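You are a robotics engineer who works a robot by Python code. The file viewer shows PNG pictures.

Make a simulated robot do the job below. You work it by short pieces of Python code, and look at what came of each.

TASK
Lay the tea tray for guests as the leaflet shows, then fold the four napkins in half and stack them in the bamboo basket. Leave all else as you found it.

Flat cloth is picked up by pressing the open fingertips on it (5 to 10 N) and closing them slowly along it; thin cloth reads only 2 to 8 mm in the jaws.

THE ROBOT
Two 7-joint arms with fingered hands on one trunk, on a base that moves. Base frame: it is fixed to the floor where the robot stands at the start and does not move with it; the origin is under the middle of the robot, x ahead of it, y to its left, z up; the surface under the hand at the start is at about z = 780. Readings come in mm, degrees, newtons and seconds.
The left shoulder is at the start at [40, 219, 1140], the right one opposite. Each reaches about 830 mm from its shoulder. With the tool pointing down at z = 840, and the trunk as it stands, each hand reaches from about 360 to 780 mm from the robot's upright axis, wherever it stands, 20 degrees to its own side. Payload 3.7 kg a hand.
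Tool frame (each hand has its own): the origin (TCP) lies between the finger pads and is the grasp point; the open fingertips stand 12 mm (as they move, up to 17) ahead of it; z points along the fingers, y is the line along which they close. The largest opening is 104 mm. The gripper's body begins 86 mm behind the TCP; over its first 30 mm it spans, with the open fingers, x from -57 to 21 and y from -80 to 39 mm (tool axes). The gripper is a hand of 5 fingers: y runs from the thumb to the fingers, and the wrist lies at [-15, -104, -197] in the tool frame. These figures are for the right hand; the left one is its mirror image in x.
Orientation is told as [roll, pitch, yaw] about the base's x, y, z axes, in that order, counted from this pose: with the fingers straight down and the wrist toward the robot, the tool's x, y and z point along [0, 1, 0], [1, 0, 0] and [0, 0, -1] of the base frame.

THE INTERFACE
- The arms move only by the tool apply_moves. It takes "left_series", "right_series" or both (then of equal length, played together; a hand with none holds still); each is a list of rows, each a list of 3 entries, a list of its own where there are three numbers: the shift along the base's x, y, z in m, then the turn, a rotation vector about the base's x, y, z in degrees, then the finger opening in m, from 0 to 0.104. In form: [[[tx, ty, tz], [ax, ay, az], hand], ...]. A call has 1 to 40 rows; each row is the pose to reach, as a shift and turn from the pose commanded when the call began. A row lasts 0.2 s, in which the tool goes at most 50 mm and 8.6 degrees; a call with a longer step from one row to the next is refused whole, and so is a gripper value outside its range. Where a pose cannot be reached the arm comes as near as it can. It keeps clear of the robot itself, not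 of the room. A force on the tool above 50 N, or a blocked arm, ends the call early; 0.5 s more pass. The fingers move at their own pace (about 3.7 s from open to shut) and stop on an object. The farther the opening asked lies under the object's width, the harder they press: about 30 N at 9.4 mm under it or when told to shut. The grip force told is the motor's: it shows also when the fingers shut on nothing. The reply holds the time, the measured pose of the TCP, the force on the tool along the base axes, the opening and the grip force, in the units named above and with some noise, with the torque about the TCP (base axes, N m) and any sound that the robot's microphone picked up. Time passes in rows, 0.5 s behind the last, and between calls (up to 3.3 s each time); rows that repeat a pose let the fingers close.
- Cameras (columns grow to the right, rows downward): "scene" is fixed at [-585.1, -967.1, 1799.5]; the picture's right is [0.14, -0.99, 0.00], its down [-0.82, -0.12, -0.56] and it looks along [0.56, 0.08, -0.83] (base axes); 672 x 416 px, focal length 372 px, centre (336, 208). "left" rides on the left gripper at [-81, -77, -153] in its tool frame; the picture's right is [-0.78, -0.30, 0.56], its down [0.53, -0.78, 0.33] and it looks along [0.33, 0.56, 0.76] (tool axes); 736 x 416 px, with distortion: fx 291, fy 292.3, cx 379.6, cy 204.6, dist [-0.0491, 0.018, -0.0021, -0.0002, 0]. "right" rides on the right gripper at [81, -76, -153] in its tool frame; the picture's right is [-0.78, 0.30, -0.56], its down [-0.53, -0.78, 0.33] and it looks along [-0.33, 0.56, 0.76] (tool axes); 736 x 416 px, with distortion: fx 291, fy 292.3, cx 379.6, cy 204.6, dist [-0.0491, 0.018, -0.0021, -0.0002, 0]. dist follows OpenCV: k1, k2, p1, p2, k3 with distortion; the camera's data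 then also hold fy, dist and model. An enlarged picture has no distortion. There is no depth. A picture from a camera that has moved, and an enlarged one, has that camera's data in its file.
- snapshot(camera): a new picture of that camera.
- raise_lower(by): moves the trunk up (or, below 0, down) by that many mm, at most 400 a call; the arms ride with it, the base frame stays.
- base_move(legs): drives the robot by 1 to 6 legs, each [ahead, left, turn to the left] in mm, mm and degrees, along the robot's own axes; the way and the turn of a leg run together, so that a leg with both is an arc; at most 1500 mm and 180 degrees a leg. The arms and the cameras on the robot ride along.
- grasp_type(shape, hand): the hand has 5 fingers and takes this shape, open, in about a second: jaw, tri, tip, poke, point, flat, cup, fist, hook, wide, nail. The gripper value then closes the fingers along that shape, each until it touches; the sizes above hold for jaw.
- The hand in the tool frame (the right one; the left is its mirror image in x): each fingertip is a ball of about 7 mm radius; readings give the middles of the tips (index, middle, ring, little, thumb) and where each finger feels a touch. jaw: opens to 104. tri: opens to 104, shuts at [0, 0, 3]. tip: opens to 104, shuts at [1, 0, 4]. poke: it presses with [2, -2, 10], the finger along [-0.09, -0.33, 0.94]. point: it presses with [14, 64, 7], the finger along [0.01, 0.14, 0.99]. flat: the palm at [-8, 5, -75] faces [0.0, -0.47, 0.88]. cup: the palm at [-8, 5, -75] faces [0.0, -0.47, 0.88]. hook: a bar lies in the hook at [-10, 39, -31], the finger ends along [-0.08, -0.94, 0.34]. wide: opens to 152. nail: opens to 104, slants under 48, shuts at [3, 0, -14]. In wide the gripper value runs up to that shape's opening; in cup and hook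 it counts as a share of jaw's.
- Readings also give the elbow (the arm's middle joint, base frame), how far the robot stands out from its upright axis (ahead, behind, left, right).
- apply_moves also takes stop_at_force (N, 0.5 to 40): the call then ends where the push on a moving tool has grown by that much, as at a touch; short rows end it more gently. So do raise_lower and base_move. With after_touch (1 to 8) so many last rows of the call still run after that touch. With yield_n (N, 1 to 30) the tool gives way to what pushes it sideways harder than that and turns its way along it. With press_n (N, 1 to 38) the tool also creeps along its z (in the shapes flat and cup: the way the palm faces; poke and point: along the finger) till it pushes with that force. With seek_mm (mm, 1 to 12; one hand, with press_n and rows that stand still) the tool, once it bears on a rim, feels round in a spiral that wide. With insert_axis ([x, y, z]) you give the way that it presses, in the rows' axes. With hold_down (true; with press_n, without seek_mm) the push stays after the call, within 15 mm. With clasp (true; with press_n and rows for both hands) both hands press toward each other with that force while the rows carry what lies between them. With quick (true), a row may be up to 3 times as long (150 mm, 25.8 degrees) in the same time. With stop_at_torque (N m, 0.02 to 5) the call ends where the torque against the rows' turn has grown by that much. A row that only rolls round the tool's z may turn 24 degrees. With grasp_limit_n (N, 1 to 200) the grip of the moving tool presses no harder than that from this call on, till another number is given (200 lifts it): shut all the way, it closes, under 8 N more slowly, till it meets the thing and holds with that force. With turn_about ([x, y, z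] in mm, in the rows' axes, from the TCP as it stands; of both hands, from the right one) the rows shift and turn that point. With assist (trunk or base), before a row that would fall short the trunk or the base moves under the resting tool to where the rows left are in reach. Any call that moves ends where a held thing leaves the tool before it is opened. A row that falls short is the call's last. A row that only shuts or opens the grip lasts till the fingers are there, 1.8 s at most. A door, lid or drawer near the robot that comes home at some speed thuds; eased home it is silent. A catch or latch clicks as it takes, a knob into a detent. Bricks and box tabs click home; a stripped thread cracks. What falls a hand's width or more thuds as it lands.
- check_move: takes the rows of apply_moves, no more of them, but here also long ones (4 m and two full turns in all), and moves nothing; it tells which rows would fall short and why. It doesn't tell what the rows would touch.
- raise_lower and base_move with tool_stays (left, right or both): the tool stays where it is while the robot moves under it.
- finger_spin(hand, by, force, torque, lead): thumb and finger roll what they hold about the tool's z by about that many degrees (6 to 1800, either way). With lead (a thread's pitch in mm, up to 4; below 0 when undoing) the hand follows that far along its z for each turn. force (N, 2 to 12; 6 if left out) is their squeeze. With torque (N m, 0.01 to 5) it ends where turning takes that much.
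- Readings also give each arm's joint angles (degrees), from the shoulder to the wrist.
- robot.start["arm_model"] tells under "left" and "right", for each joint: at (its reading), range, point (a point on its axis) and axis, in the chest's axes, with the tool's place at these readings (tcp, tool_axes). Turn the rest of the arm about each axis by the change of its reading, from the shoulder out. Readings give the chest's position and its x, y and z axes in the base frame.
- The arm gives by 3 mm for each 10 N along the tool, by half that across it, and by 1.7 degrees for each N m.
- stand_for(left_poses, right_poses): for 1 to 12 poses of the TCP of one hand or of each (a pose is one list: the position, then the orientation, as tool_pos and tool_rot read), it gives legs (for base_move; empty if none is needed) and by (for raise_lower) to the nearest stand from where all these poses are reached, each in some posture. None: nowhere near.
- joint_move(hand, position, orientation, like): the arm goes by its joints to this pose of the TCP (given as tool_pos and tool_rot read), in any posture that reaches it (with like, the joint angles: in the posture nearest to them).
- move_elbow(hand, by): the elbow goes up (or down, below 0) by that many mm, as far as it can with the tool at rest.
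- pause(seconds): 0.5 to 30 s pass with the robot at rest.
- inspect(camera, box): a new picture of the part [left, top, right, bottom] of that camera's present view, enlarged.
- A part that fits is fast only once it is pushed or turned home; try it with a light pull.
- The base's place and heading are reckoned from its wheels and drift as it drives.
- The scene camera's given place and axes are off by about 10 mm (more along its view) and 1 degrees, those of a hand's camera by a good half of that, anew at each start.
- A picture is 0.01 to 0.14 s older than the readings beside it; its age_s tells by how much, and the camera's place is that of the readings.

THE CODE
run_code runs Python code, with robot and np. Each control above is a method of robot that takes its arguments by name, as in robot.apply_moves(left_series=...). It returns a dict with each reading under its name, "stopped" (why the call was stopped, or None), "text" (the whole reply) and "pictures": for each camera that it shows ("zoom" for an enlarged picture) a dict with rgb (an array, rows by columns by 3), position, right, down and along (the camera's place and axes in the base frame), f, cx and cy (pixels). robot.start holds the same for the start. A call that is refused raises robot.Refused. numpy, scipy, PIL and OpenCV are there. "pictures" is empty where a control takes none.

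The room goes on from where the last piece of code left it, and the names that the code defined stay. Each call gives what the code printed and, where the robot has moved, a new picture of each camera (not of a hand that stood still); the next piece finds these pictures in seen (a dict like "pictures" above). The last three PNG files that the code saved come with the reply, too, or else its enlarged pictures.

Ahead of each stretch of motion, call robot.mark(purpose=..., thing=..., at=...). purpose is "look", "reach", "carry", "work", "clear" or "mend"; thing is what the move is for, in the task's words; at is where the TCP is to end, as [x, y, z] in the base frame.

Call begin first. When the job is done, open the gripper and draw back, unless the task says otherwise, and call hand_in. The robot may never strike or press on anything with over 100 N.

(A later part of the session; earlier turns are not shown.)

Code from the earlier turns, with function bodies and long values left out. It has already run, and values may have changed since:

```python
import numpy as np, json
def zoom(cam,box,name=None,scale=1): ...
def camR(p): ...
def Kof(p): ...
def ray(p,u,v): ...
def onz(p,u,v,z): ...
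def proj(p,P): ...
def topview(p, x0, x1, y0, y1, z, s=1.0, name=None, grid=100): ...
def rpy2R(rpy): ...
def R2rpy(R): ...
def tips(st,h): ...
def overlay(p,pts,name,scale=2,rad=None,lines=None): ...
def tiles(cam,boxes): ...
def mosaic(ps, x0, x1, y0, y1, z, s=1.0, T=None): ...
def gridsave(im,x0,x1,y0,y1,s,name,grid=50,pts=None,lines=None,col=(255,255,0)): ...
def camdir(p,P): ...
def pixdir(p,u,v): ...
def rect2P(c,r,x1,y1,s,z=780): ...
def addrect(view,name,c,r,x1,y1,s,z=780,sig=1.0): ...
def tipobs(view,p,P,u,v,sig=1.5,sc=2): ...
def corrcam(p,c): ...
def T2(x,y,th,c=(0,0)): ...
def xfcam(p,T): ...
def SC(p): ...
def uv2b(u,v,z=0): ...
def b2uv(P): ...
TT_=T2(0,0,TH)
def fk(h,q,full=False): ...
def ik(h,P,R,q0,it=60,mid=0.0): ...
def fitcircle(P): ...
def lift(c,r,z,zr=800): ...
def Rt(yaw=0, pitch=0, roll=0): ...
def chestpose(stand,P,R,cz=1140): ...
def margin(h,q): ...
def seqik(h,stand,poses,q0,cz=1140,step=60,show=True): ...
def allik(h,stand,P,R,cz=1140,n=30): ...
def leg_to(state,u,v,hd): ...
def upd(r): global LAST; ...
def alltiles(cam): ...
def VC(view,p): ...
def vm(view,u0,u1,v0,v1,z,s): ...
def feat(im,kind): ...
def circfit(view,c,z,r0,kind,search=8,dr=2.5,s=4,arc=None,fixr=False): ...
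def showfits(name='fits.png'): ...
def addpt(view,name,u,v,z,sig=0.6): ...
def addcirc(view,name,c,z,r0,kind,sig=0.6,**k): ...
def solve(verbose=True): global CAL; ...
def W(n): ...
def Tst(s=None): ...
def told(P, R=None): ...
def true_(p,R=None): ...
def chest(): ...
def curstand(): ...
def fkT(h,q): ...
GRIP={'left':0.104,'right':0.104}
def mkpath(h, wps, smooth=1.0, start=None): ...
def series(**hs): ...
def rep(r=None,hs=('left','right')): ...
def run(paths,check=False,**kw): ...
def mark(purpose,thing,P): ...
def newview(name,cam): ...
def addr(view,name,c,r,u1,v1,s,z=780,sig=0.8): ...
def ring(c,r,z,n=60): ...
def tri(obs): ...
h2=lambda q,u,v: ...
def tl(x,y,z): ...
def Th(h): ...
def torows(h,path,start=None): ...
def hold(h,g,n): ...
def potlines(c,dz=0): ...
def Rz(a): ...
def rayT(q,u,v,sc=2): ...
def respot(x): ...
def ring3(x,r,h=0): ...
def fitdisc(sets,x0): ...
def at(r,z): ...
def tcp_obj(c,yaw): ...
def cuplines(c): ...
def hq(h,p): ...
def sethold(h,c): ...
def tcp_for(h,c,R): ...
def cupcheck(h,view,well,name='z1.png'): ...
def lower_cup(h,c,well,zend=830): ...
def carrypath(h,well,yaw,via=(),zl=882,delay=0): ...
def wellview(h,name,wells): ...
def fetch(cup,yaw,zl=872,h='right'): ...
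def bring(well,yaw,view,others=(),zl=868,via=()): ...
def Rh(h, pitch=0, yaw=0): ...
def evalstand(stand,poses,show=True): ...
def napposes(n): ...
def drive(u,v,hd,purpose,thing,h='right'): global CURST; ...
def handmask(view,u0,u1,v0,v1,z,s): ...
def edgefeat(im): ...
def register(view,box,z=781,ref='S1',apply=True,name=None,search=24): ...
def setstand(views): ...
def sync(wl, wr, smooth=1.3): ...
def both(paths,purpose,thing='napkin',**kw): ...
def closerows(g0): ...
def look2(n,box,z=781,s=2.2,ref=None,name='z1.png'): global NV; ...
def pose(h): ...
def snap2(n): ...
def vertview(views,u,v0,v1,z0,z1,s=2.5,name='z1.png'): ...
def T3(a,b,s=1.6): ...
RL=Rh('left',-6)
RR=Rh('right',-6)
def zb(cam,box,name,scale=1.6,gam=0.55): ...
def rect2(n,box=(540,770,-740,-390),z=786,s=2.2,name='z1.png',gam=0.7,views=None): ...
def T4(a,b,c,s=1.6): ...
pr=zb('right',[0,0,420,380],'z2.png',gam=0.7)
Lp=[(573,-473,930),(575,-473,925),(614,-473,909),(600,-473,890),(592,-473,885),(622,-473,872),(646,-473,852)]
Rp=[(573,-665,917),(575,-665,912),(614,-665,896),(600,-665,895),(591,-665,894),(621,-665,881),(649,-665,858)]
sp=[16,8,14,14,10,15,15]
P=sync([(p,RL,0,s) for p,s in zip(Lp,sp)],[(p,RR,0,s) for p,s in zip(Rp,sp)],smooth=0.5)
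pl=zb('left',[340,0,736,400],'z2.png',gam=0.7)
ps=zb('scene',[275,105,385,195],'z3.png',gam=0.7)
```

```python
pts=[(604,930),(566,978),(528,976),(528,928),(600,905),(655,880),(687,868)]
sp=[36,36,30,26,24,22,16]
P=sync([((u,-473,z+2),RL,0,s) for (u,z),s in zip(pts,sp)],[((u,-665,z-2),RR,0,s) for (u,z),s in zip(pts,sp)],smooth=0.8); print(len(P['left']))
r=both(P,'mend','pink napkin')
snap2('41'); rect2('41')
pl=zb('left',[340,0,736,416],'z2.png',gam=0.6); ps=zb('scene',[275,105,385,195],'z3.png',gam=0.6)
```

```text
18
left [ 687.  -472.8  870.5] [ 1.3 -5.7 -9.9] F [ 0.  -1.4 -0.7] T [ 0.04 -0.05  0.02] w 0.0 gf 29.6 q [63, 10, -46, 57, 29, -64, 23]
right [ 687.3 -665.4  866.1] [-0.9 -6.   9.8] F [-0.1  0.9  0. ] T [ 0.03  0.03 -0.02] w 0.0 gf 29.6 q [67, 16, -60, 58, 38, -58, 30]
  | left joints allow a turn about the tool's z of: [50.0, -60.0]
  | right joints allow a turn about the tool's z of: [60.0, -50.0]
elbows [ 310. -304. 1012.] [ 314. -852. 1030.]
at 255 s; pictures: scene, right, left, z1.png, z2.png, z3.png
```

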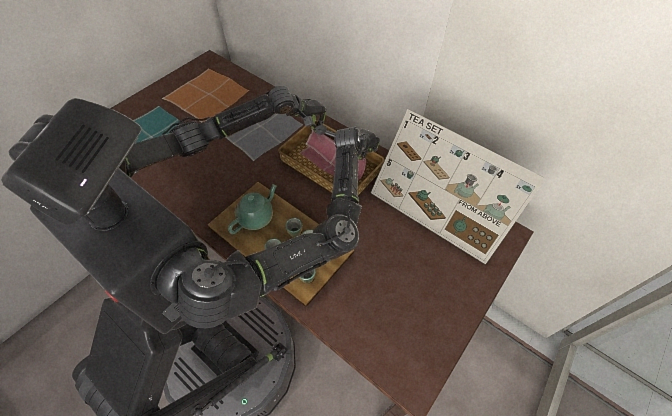

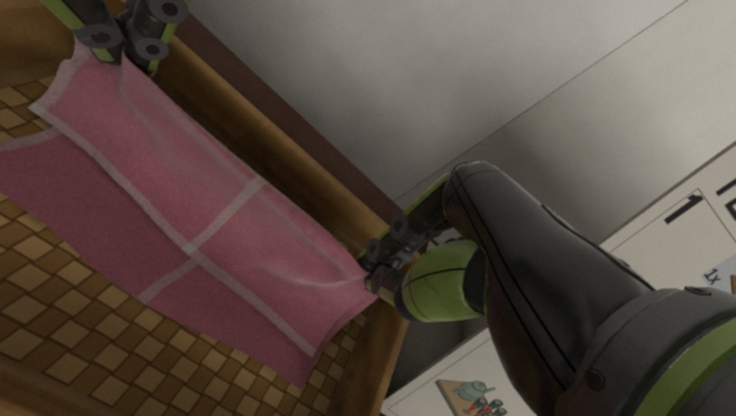

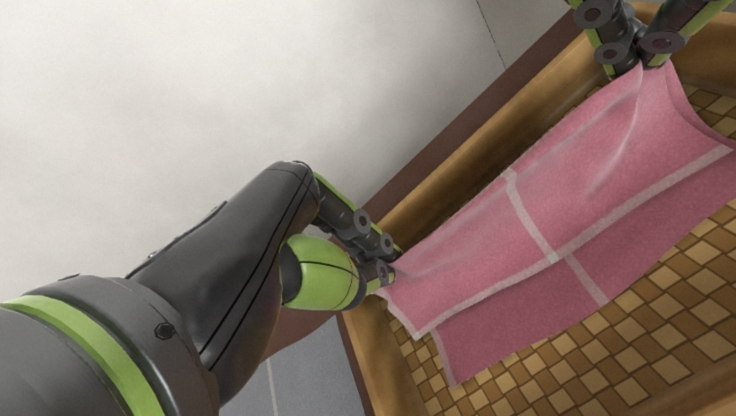

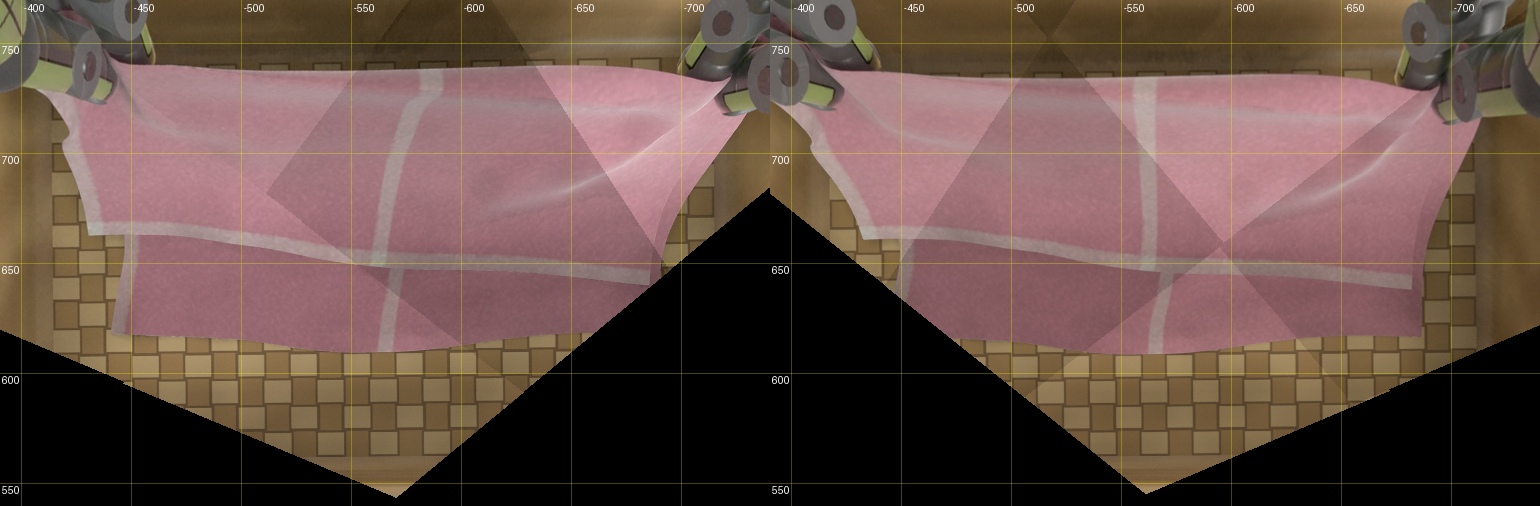

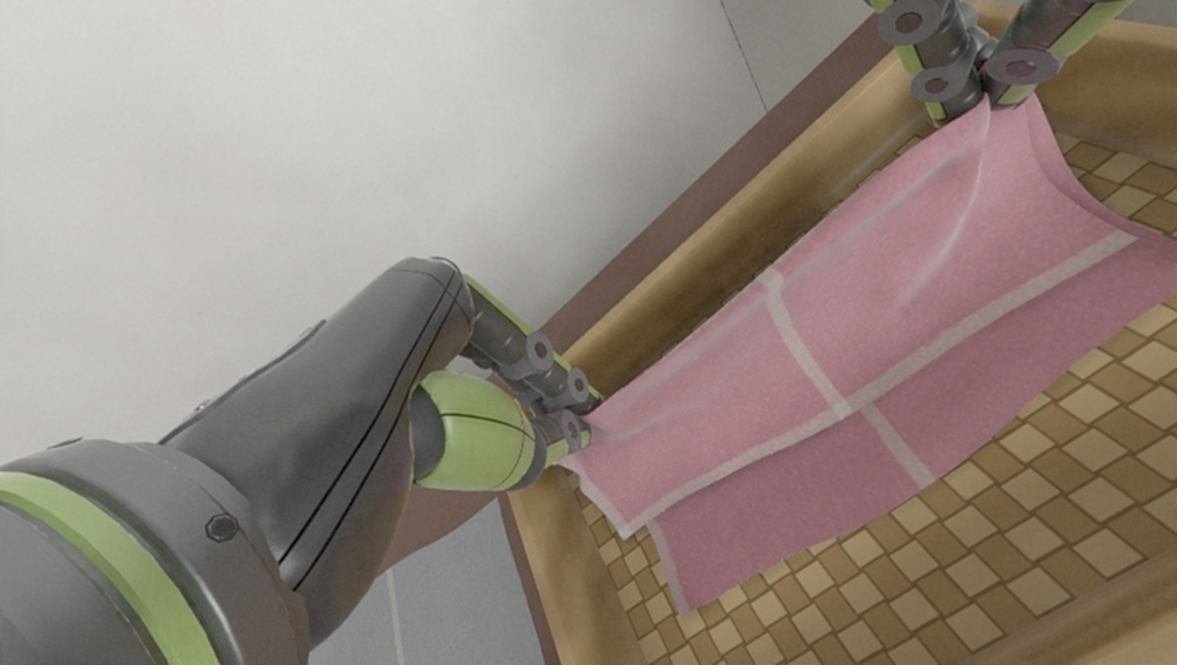

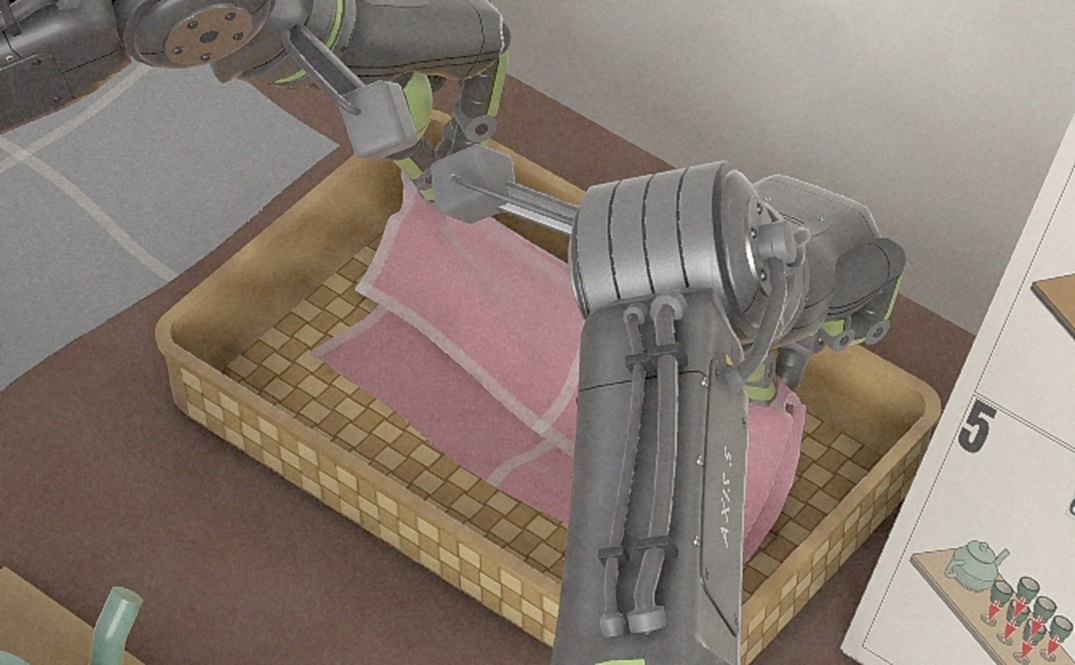

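```python
P=sync([((660,-474,868),RL,0,12),((628,-474,866),RL,0,12)],[((665,-665,869),RR,0,12),((642,-665,870),RR,0,12)],smooth=0.7); print(len(P['left']))
r=both(P,'mend','pink napkin')
snap2('42'); rect2('42')
pl=zb('left',[340,0,736,416],'z2.png',gam=0.6); ps=zb('scene',[275,105,385,195],'z3.png',gam=0.6)
```

```text
7
left [ 627.6 -473.8  865.6] [  0.8  -5.8 -10.3] F [ 0.3 -0.5 -0.5] T [ 0.02 -0.01  0.  ] w 0.0 gf 30.6 q [56, 17, -47, 78, 27, -72, 31]
right [ 642.3 -665.1  869.6] [-1.3 -6.2 10.3] F [-0.2  0.3  0.1] T [ 0.    0.01 -0.02] w 0.0 gf 30.1 q [64, 23, -62, 75, 36, -64, 38]
  | left joints allow a turn about the tool's z of: [80.0, -90.0]
  | right joints allow a turn about the tool's z of: [90.0, -70.0]
elbows [ 283. -265.  979.] [ 298. -888. 1018.]
at 257 s; pictures: scene, right, left, z1.png, z2.png, z3.png
```

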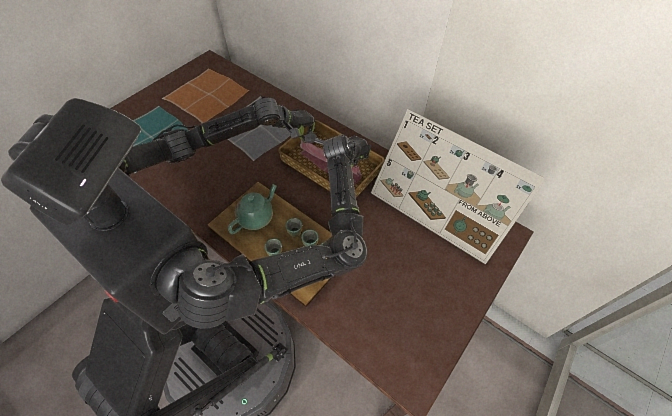

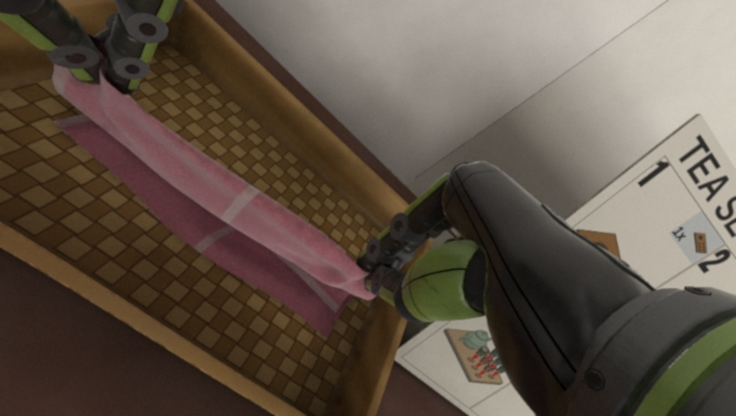

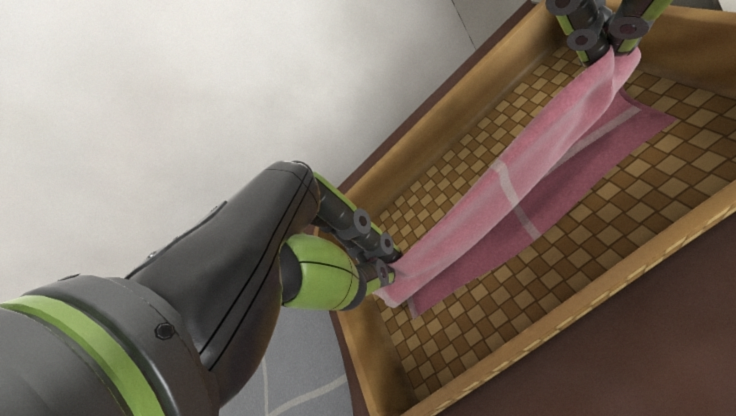

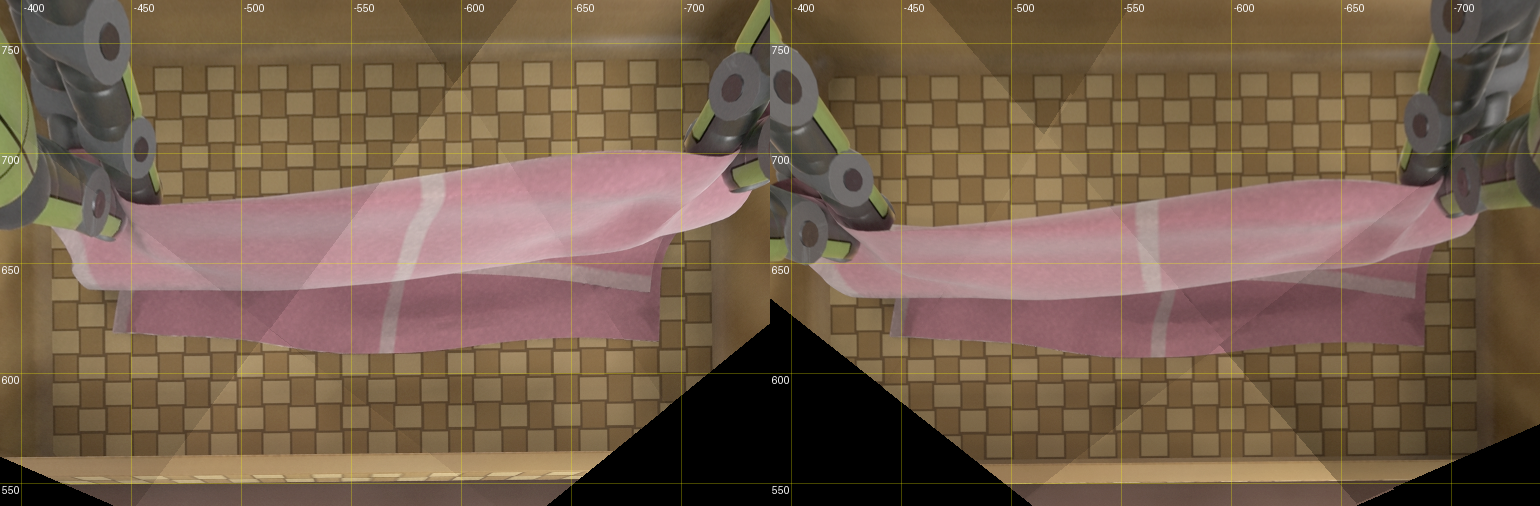

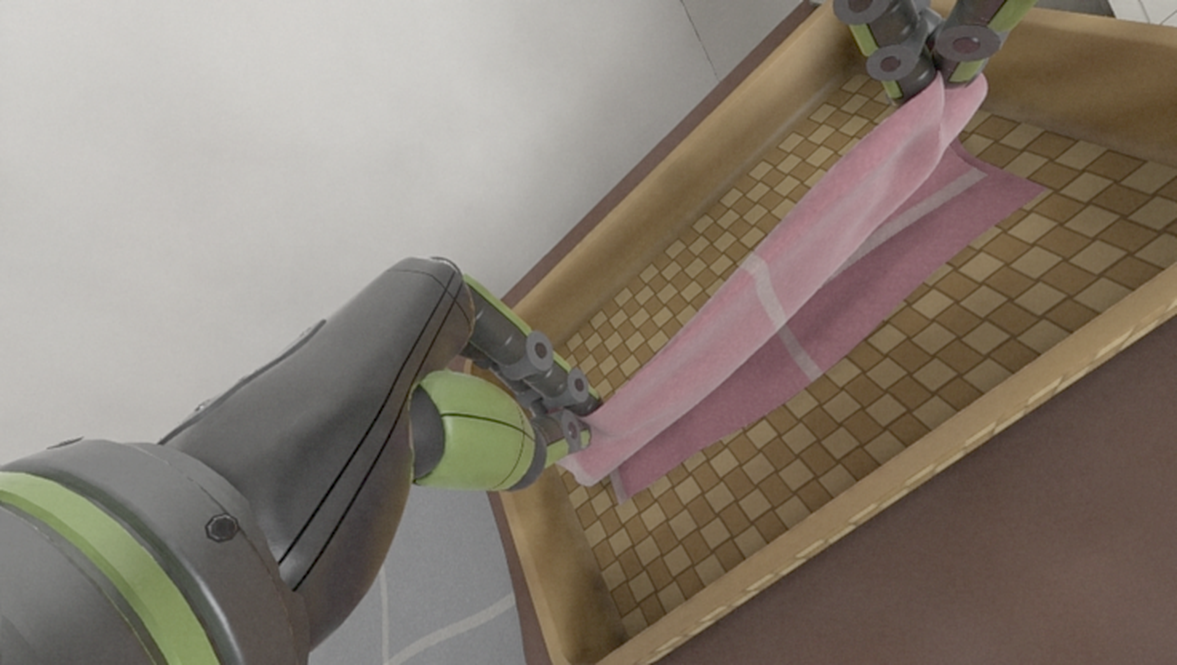

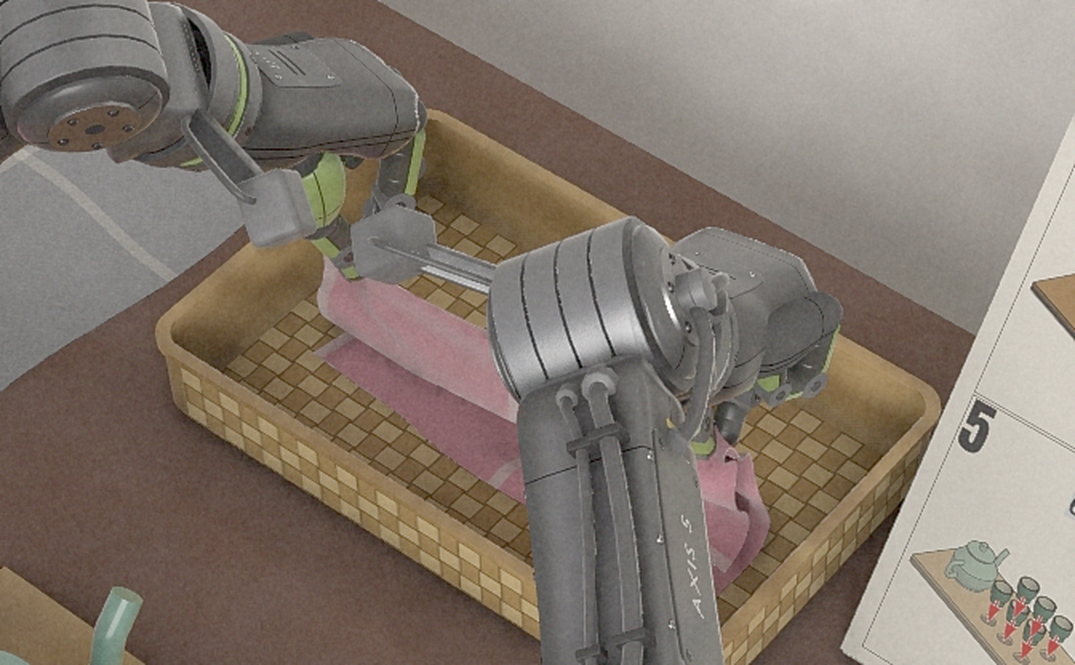

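```python
pts=[(604,930),(566,978),(528,976),(528,922),(590,872),(640,832),(689,818)]
sp=[36,36,30,28,26,22,16]
P=sync([((u,-473,z),RL,0,s) for (u,z),s in zip(pts,sp)],[((u-(8 if u>680 else 0),-665,z),RR,0,s) for (u,z),s in zip(pts,sp)],smooth=0.8); print(len(P['left']))
r=both(P,'mend','pink napkin')
snap2('43'); rect2('43')
ps=zb('scene',[275,105,385,195],'z3.png',gam=0.6)
```

```text
18
left [ 689.  -473.1  818.5] [ 1.1 -5.9 -9.8] F [ 0.3 -0.7 -0.7] T [ 0.03 -0.01  0.  ] w 0.0 gf 29.8 q [60, 8, -48, 52, 27, -56, 23]
right [ 680.6 -664.6  818. ] [-0.9 -5.9  9.7] F [-0.3  0.3  0. ] T [ 0.03  0.01 -0.01] w 0.0 gf 30.2 q [64, 16, -63, 57, 36, -53, 32]
  | left joints allow a turn about the tool's z of: [40.0, -50.0]
  | right joints allow a turn about the tool's z of: [60.0, -40.0]
elbows [ 302. -311.  995.] [ 307. -850. 1012.]
at 261 s; pictures: scene, right, left, z1.png, z3.png
```

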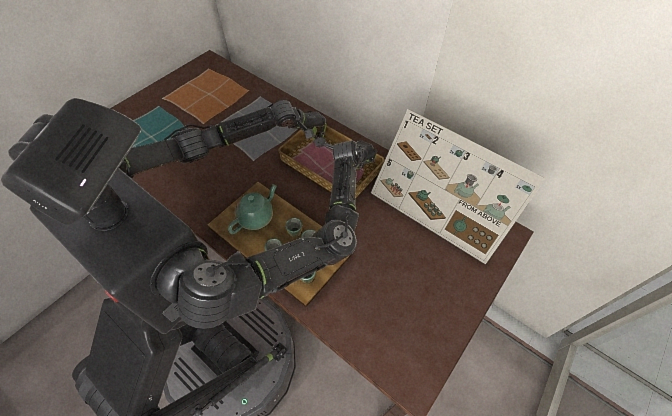

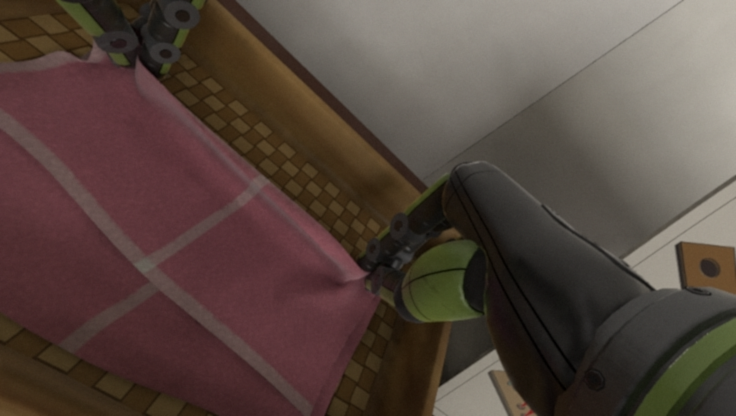

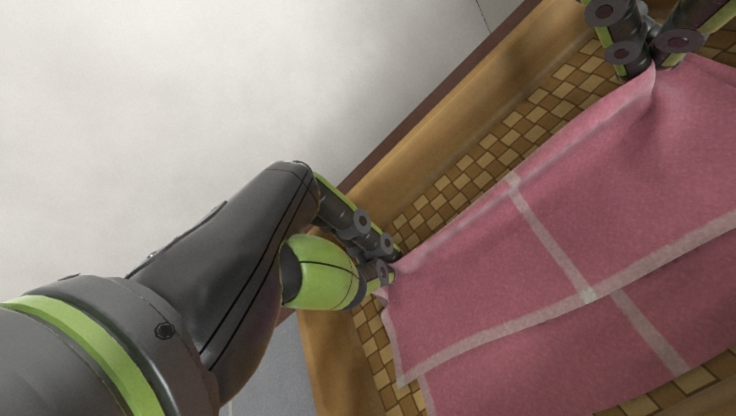

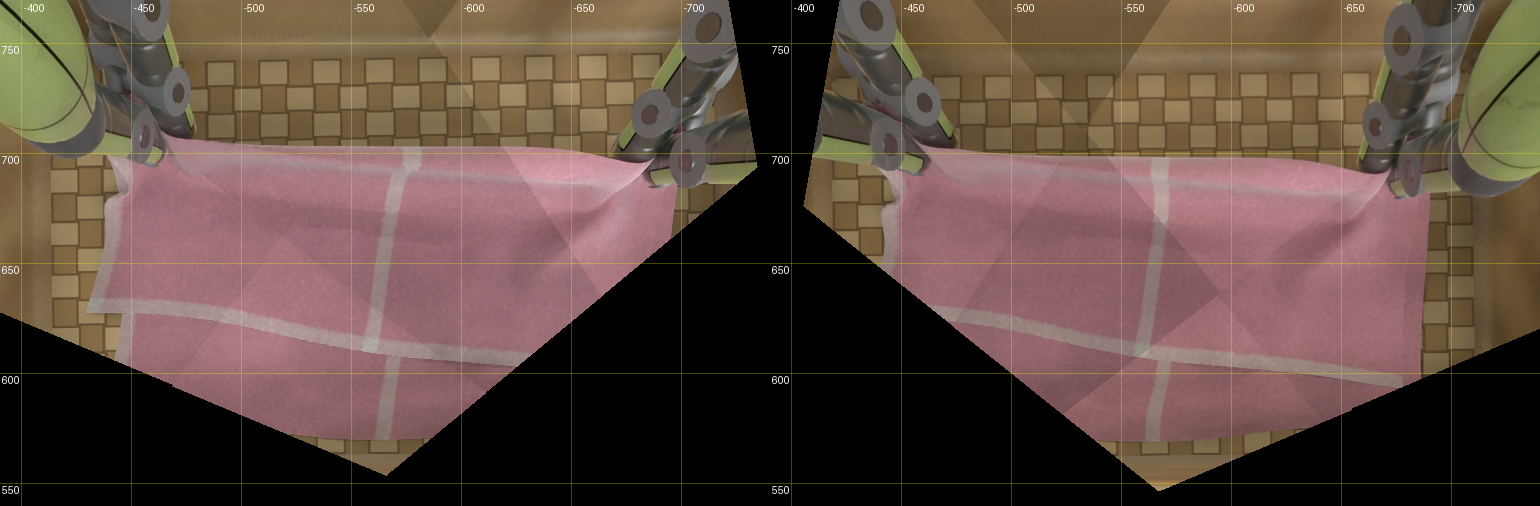

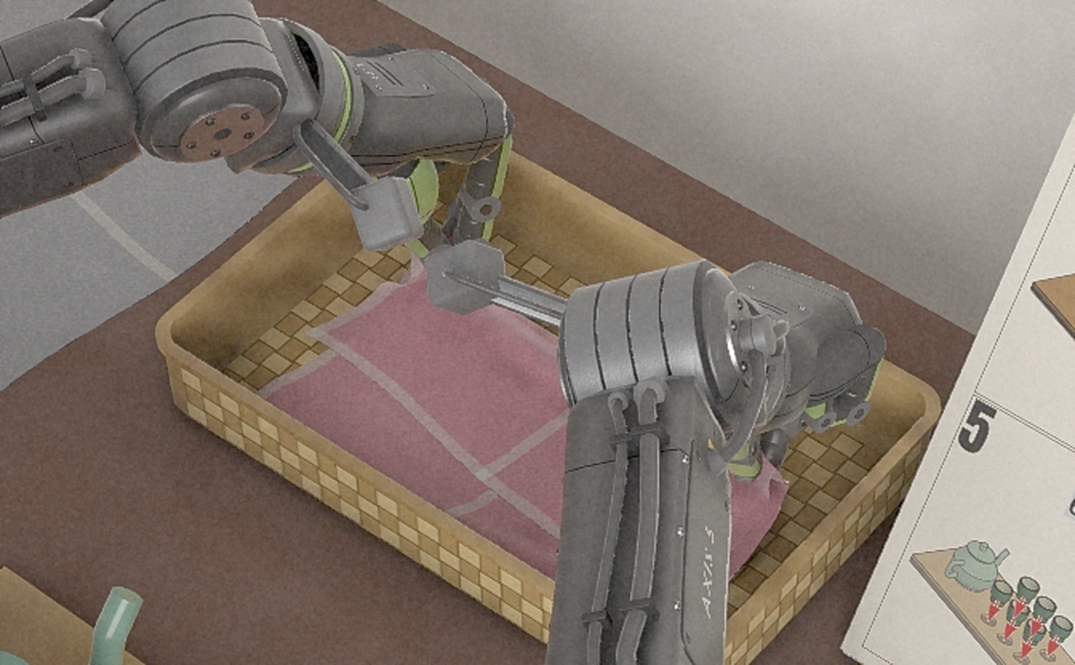

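```python
Lp=[(640,868),(606,894),(573,896),(575,892),(590,882),(611,868),(636,842)]
Rp=[(632,870),(604,895),(579,898),(581,895),(596,888),(618,875),(648,846)]
sp=[24,20,15,6,12,14,16]
P=sync([((u,-474,z),RL,0,s) for (u,z),s in zip(Lp,sp)],[((u,-665,z),RR,0,s) for (u,z),s in zip(Rp,sp)],smooth=0.5); print(len(P['left']))
print(np.round([p[0] for p in P['left']],0).tolist())
r=both(P,'mend','pink napkin')
snap2('44'); rect2('44')
pl=zb('left',[340,0,736,416],'z2.png',gam=0.6); ps=zb('scene',[275,105,385,195],'z3.png',gam=0.6)
```

```text
16
[[682.0, -473.0, 826.0], [666.0, -474.0, 842.0], [651.0, -474.0, 857.0], [635.0, -474.0, 872.0], [620.0, -474.0, 883.0], [605.0, -474.0, 893.0], [591.0, -474.0, 895.0], [577.0, -474.0, 896.0], [575.0, -474.0, 892.0], [583.0, -474.0, 887.0], [593.0, -474.0, 880.0], [604.0, -474.0, 873.0], [614.0, -474.0, 865.0], [623.0, -474.0, 856.0], [632.0, -474.0, 846.0], [636.0, -474.0, 842.0]]
left [ 636.5 -474.3  842. ] [ 1.2 -5.8 -9.9] F [ 0.2 -0.7 -0.6] T [ 0.07 -0.03  0.03] w 0.0 gf 29.9 q [55, 16, -48, 74, 25, -68, 30]
right [ 647.8 -664.7  846.6] [-1.1 -5.7 10.2] F [-0.1  0.  -0.2] T [ 0.03  0.01 -0.01] w 0.0 gf 30.3 q [62, 22, -62, 72, 35, -61, 37]
  | left joints allow a turn about the tool's z of: [70.0, -90.0]
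  | right joints allow a turn about the tool's z of: [80.0, -70.0]
elbows [ 281. -272.  974.] [ 297. -881. 1011.]
at 265 s; pictures: scene, right, left, z1.png, z2.png, z3.png
```

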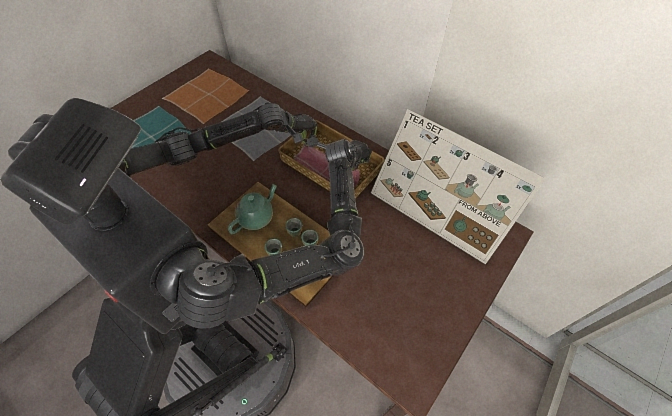

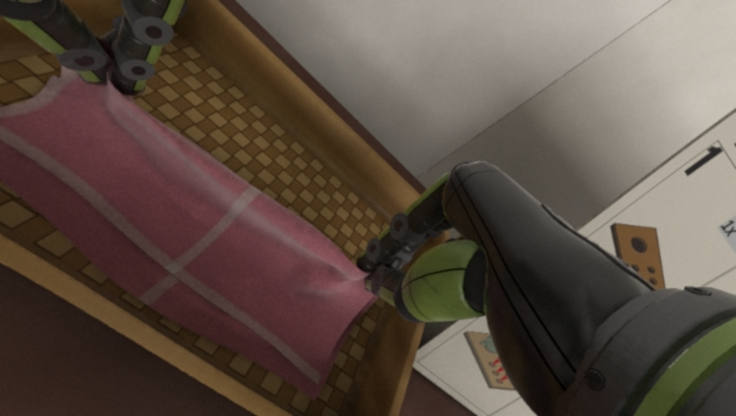

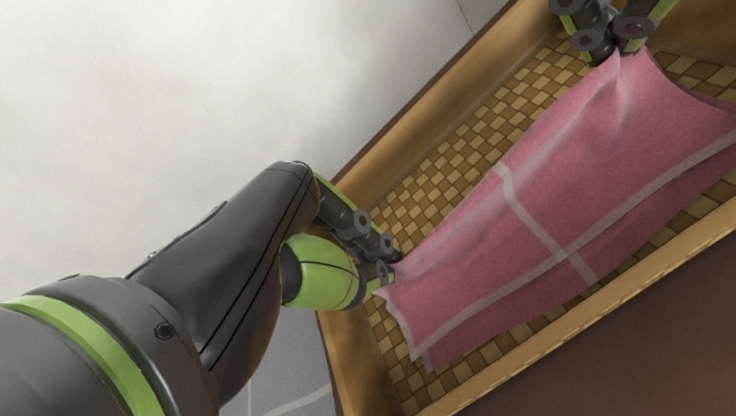

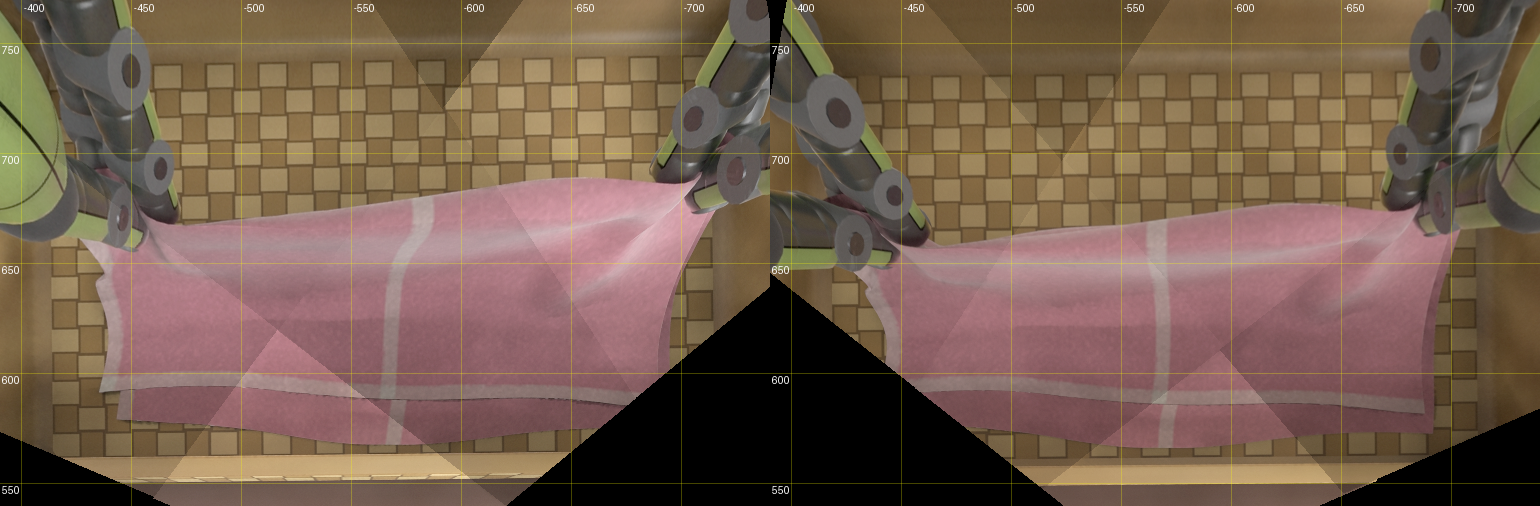

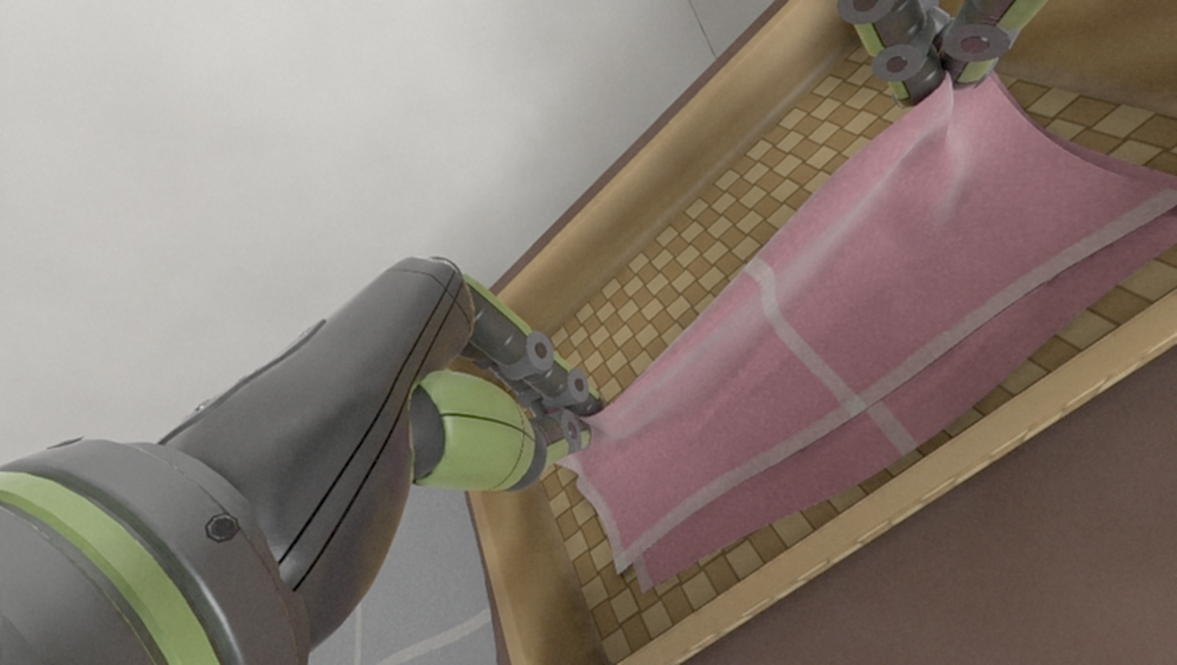

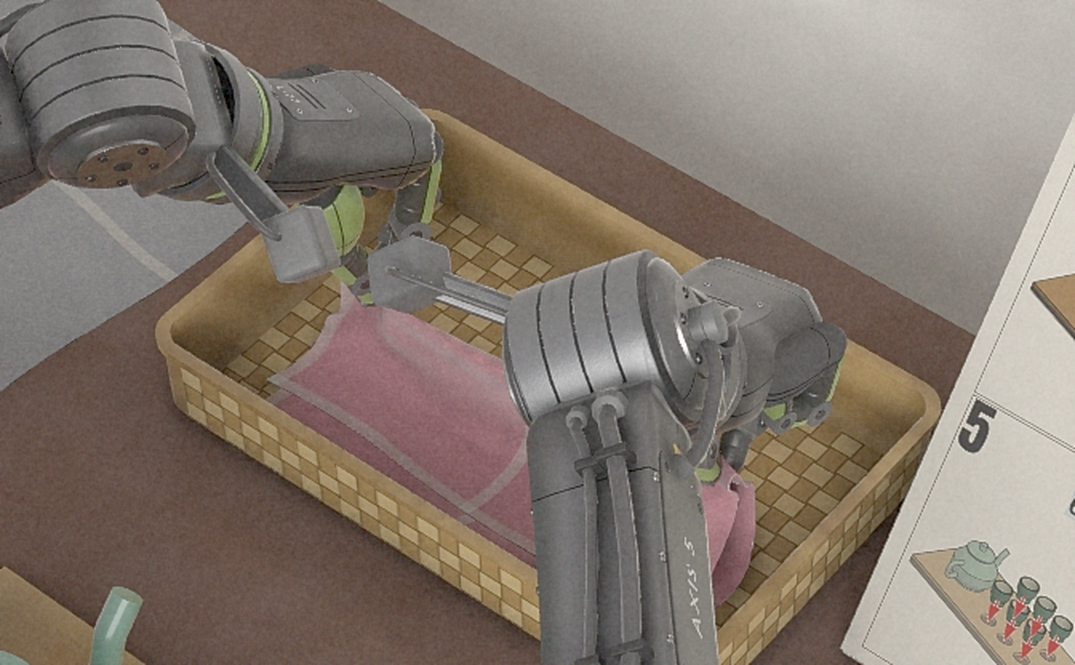

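```python
P=sync([((653,-474,821),RL,0,14),((662,-474,802),RL,0,12)],[((667,-665,822),RR,0,14),((676,-665,801),RR,0,12)],smooth=0.6)
r=both(P,'carry','pink napkin')
wl=[((668,-474,802),RL,16,15,3),((690,-474,803),RL,16,10),((692,-472,835),RL,16,20),((640,-466,905),Rh('left',-2),60,40)]
wr=[((682,-665,801),RR,16,15,3),((702,-665,802),RR,16,10),((700,-664,835),RR,16,20),((635,-664,905),Rh('right',-2),60,40)]
P=sync(wl,wr,smooth=0.6); print(len(P['left']))
r=both(P,'clear','pink napkin')
snap2('45'); rect2('45')
pl=zb('left',[340,60,736,380],'z2.png',gam=0.7); ps=zb('scene',[275,105,385,195],'z3.png',gam=0.6)
```

```text
left [ 661.7 -473.6  802.6] [  0.8  -6.2 -10.3] F [ 0.6 -1.5  0.8] T [0.04 0.01 0.03] w 0.0 gf 29.8 q [55, 12, -48, 62, 25, -58, 27]
right [ 676.3 -664.9  800.8] [-1.  -5.7 10.2] F [-0.3  0.7  0.6] T [ 0.05  0.01 -0.01] w 0.0 gf 30.0 q [62, 16, -62, 56, 35, -52, 32]
  | left joints allow a turn about the tool's z of: [50.0, -70.0]
  | right joints allow a turn about the tool's z of: [60.0, -40.0]
elbows [ 286. -292.  972.] [ 303. -849. 1003.]
11
left [ 640.2 -465.9  904. ] [ 0.6 -2.1 -9.9] F [ 0.3 -0.5 -0.4] T [ 0.06 -0.01  0.02] w 58.8 gf 0.1 q [62, 15, -46, 73, 32, -77, 27]
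right [ 634.9 -664.7  904.7] [-0.5 -2.2 10. ] F [-0.2 -0.1  0. ] T [ 0.03  0.02 -0.02] w 57.8 gf 0.0 q [68, 22, -61, 75, 42, -71, 36]
  | left joints allow a turn about the tool's z of: [70.0, -80.0]
  | right joints allow a turn about the tool's z of: [90.0, -70.0]
elbows [ 302. -273. 1010.] [ 308. -887. 1041.]
at 269 s; pictures: scene, right, left, z1.png, z2.png, z3.png
```

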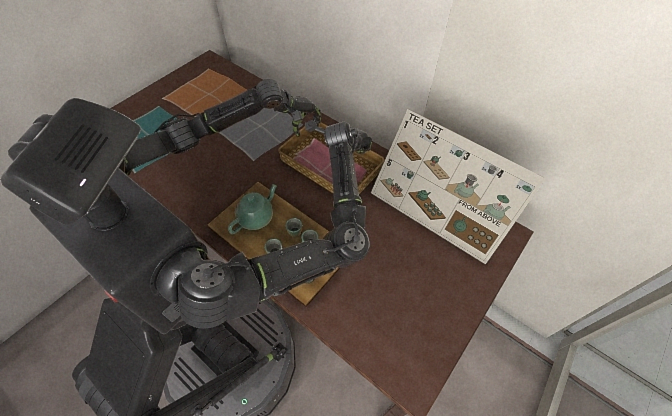

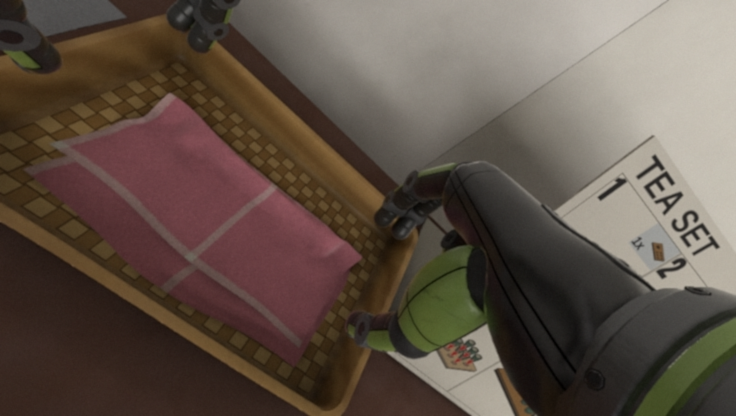

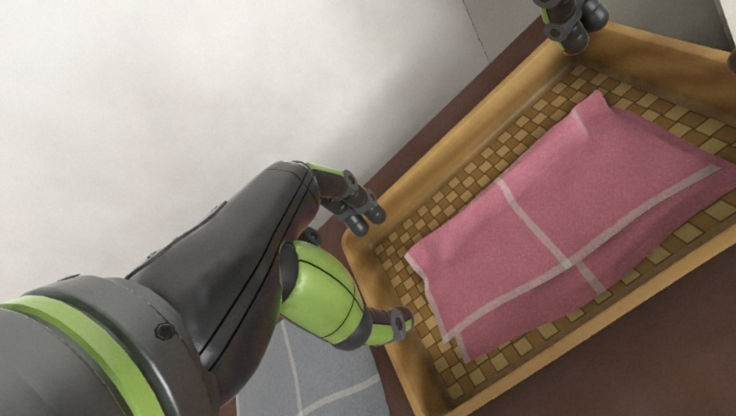

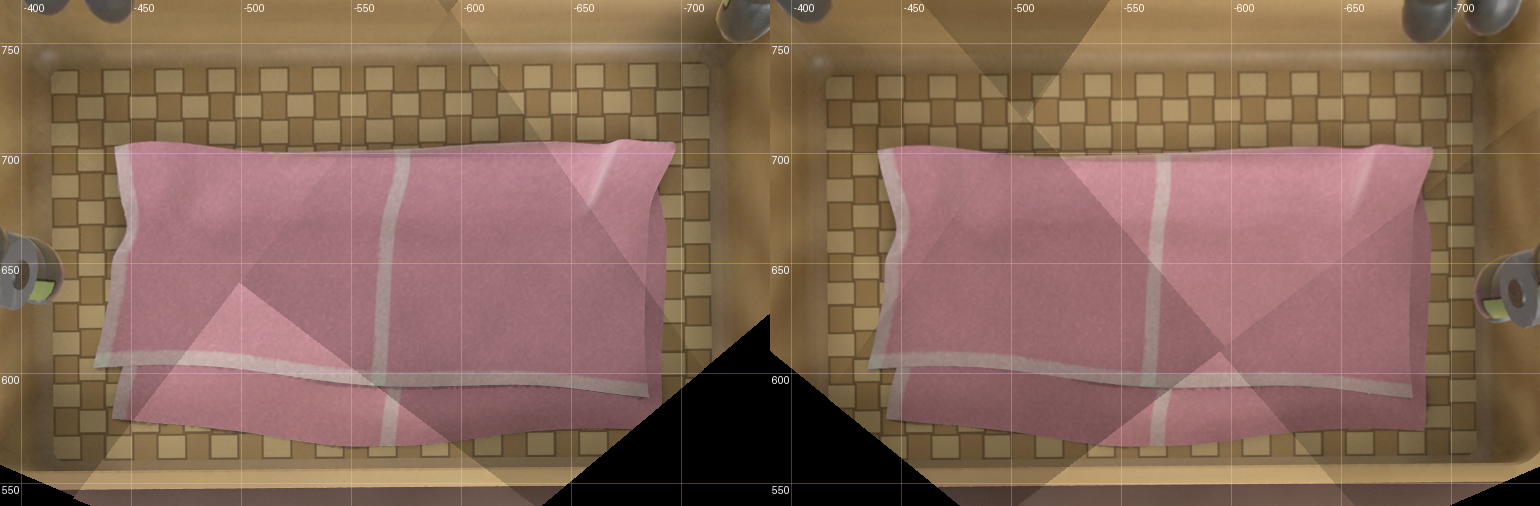

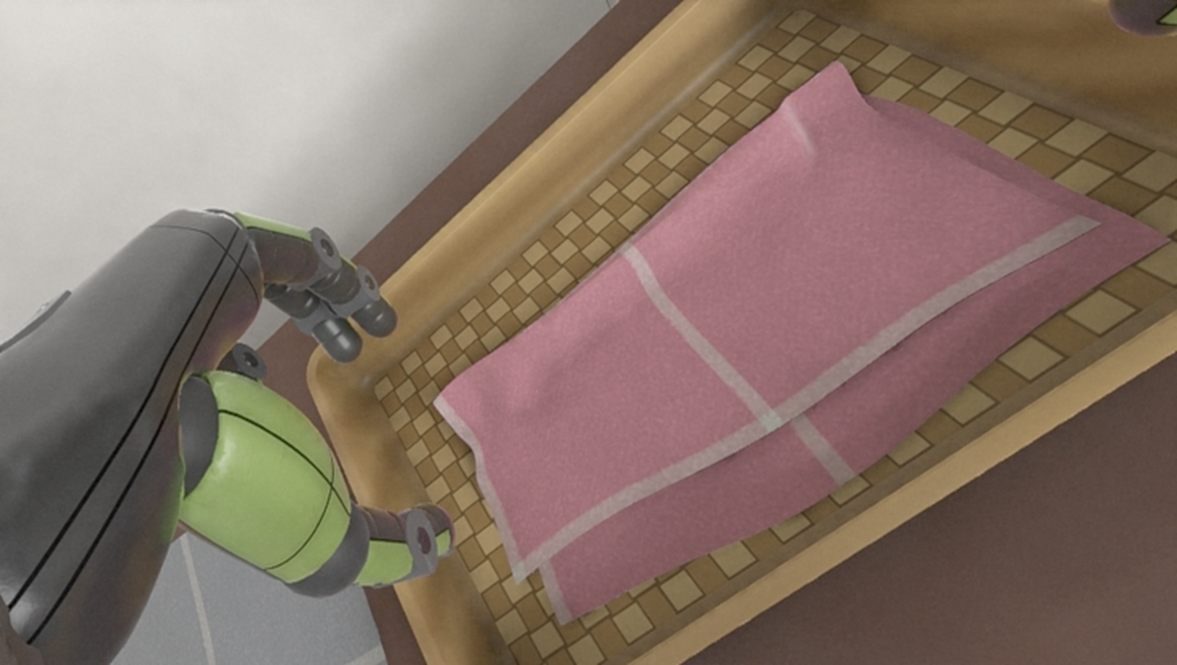

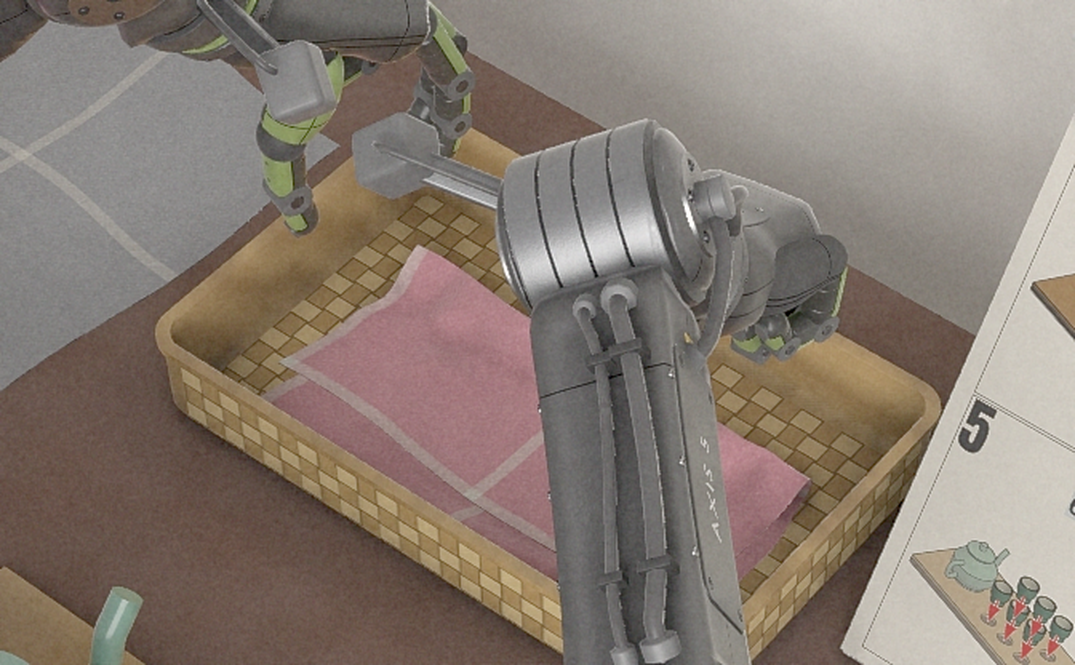

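```python
P=sync([((659,-478,850),RL,58,30),((659,-478,805),RL,58,20)],[((649,-661,850),RR,58,30),((649,-661,805),RR,58,20)],smooth=0.8)
r=both(P,'reach','pink napkin')
def prows(h,offs,g):
    M=(TT_)[:3,:3]; Ti=np.linalg.inv(Th(h))[:3,:3]
    GRIP[h]=g[-1]/1000 if hasattr(g,'__len__') else g/1000
    return [[list(map(float,Ti@M@np.array(o,float)/1000)),[0,0,0],float((g[i] if hasattr(g,'__len__') else g)/1000)] for i,o in enumerate(offs)]
mark('work','pink napkin',(637,-661,802))
fr=[0,0,0,0,.2,.45,.7,.9,1]
r=upd(robot.apply_moves(left_series=prows('left',[(-19*f,0,0) for f in fr],58),right_series=prows('right',[(-13*f,0,0) for f in fr],58),press_n=1.5)); rep(r)
snap2('46'); rect2('46')
ps=zb('scene',[275,105,385,195],'z3.png',gam=0.6)
```

```text
left [ 658.6 -478.5  804.9] [  1.   -5.5 -10.2] F [ 0.  -0.4 -0.4] T [ 0.05 -0.03  0.02] w 58.2 gf 0.2 q [55, 12, -49, 62, 25, -60, 28]
right [ 649.  -660.7  804.7] [-0.8 -5.9 10. ] F [-0.1 -0.4 -0.1] T [0.07 0.02 0.03] w 58.0 gf 0.1 q [60, 20, -64, 67, 33, -56, 39]
  | left joints allow a turn about the tool's z of: [60.0, -70.0]
  | right joints allow a turn about the tool's z of: [80.0, -60.0]
elbows [ 287. -293.  973.] [ 293. -874.  997.]
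left [ 639.8 -478.4  800.1] [  1.1  -5.4 -10.3] F [ 1.2 -0.6  2.2] T [0.07 0.1  0.01] w 57.4 gf 0.0 q [52, 14, -49, 68, 24, -62, 30]
right [ 636.6 -661.5  799.3] [-0.8 -5.9 10. ] F [-0.1 -0.2  0.3] T [0.03 0.03 0.01] w 58.0 gf 0.2 q [58, 22, -64, 71, 31, -57, 40]
  | left joints allow a turn about the tool's z of: [70.0, -80.0]
  | right joints allow a turn about the tool's z of: [80.0, -70.0]
at 273 s; pictures: scene, right, left, z1.png, z3.png
```

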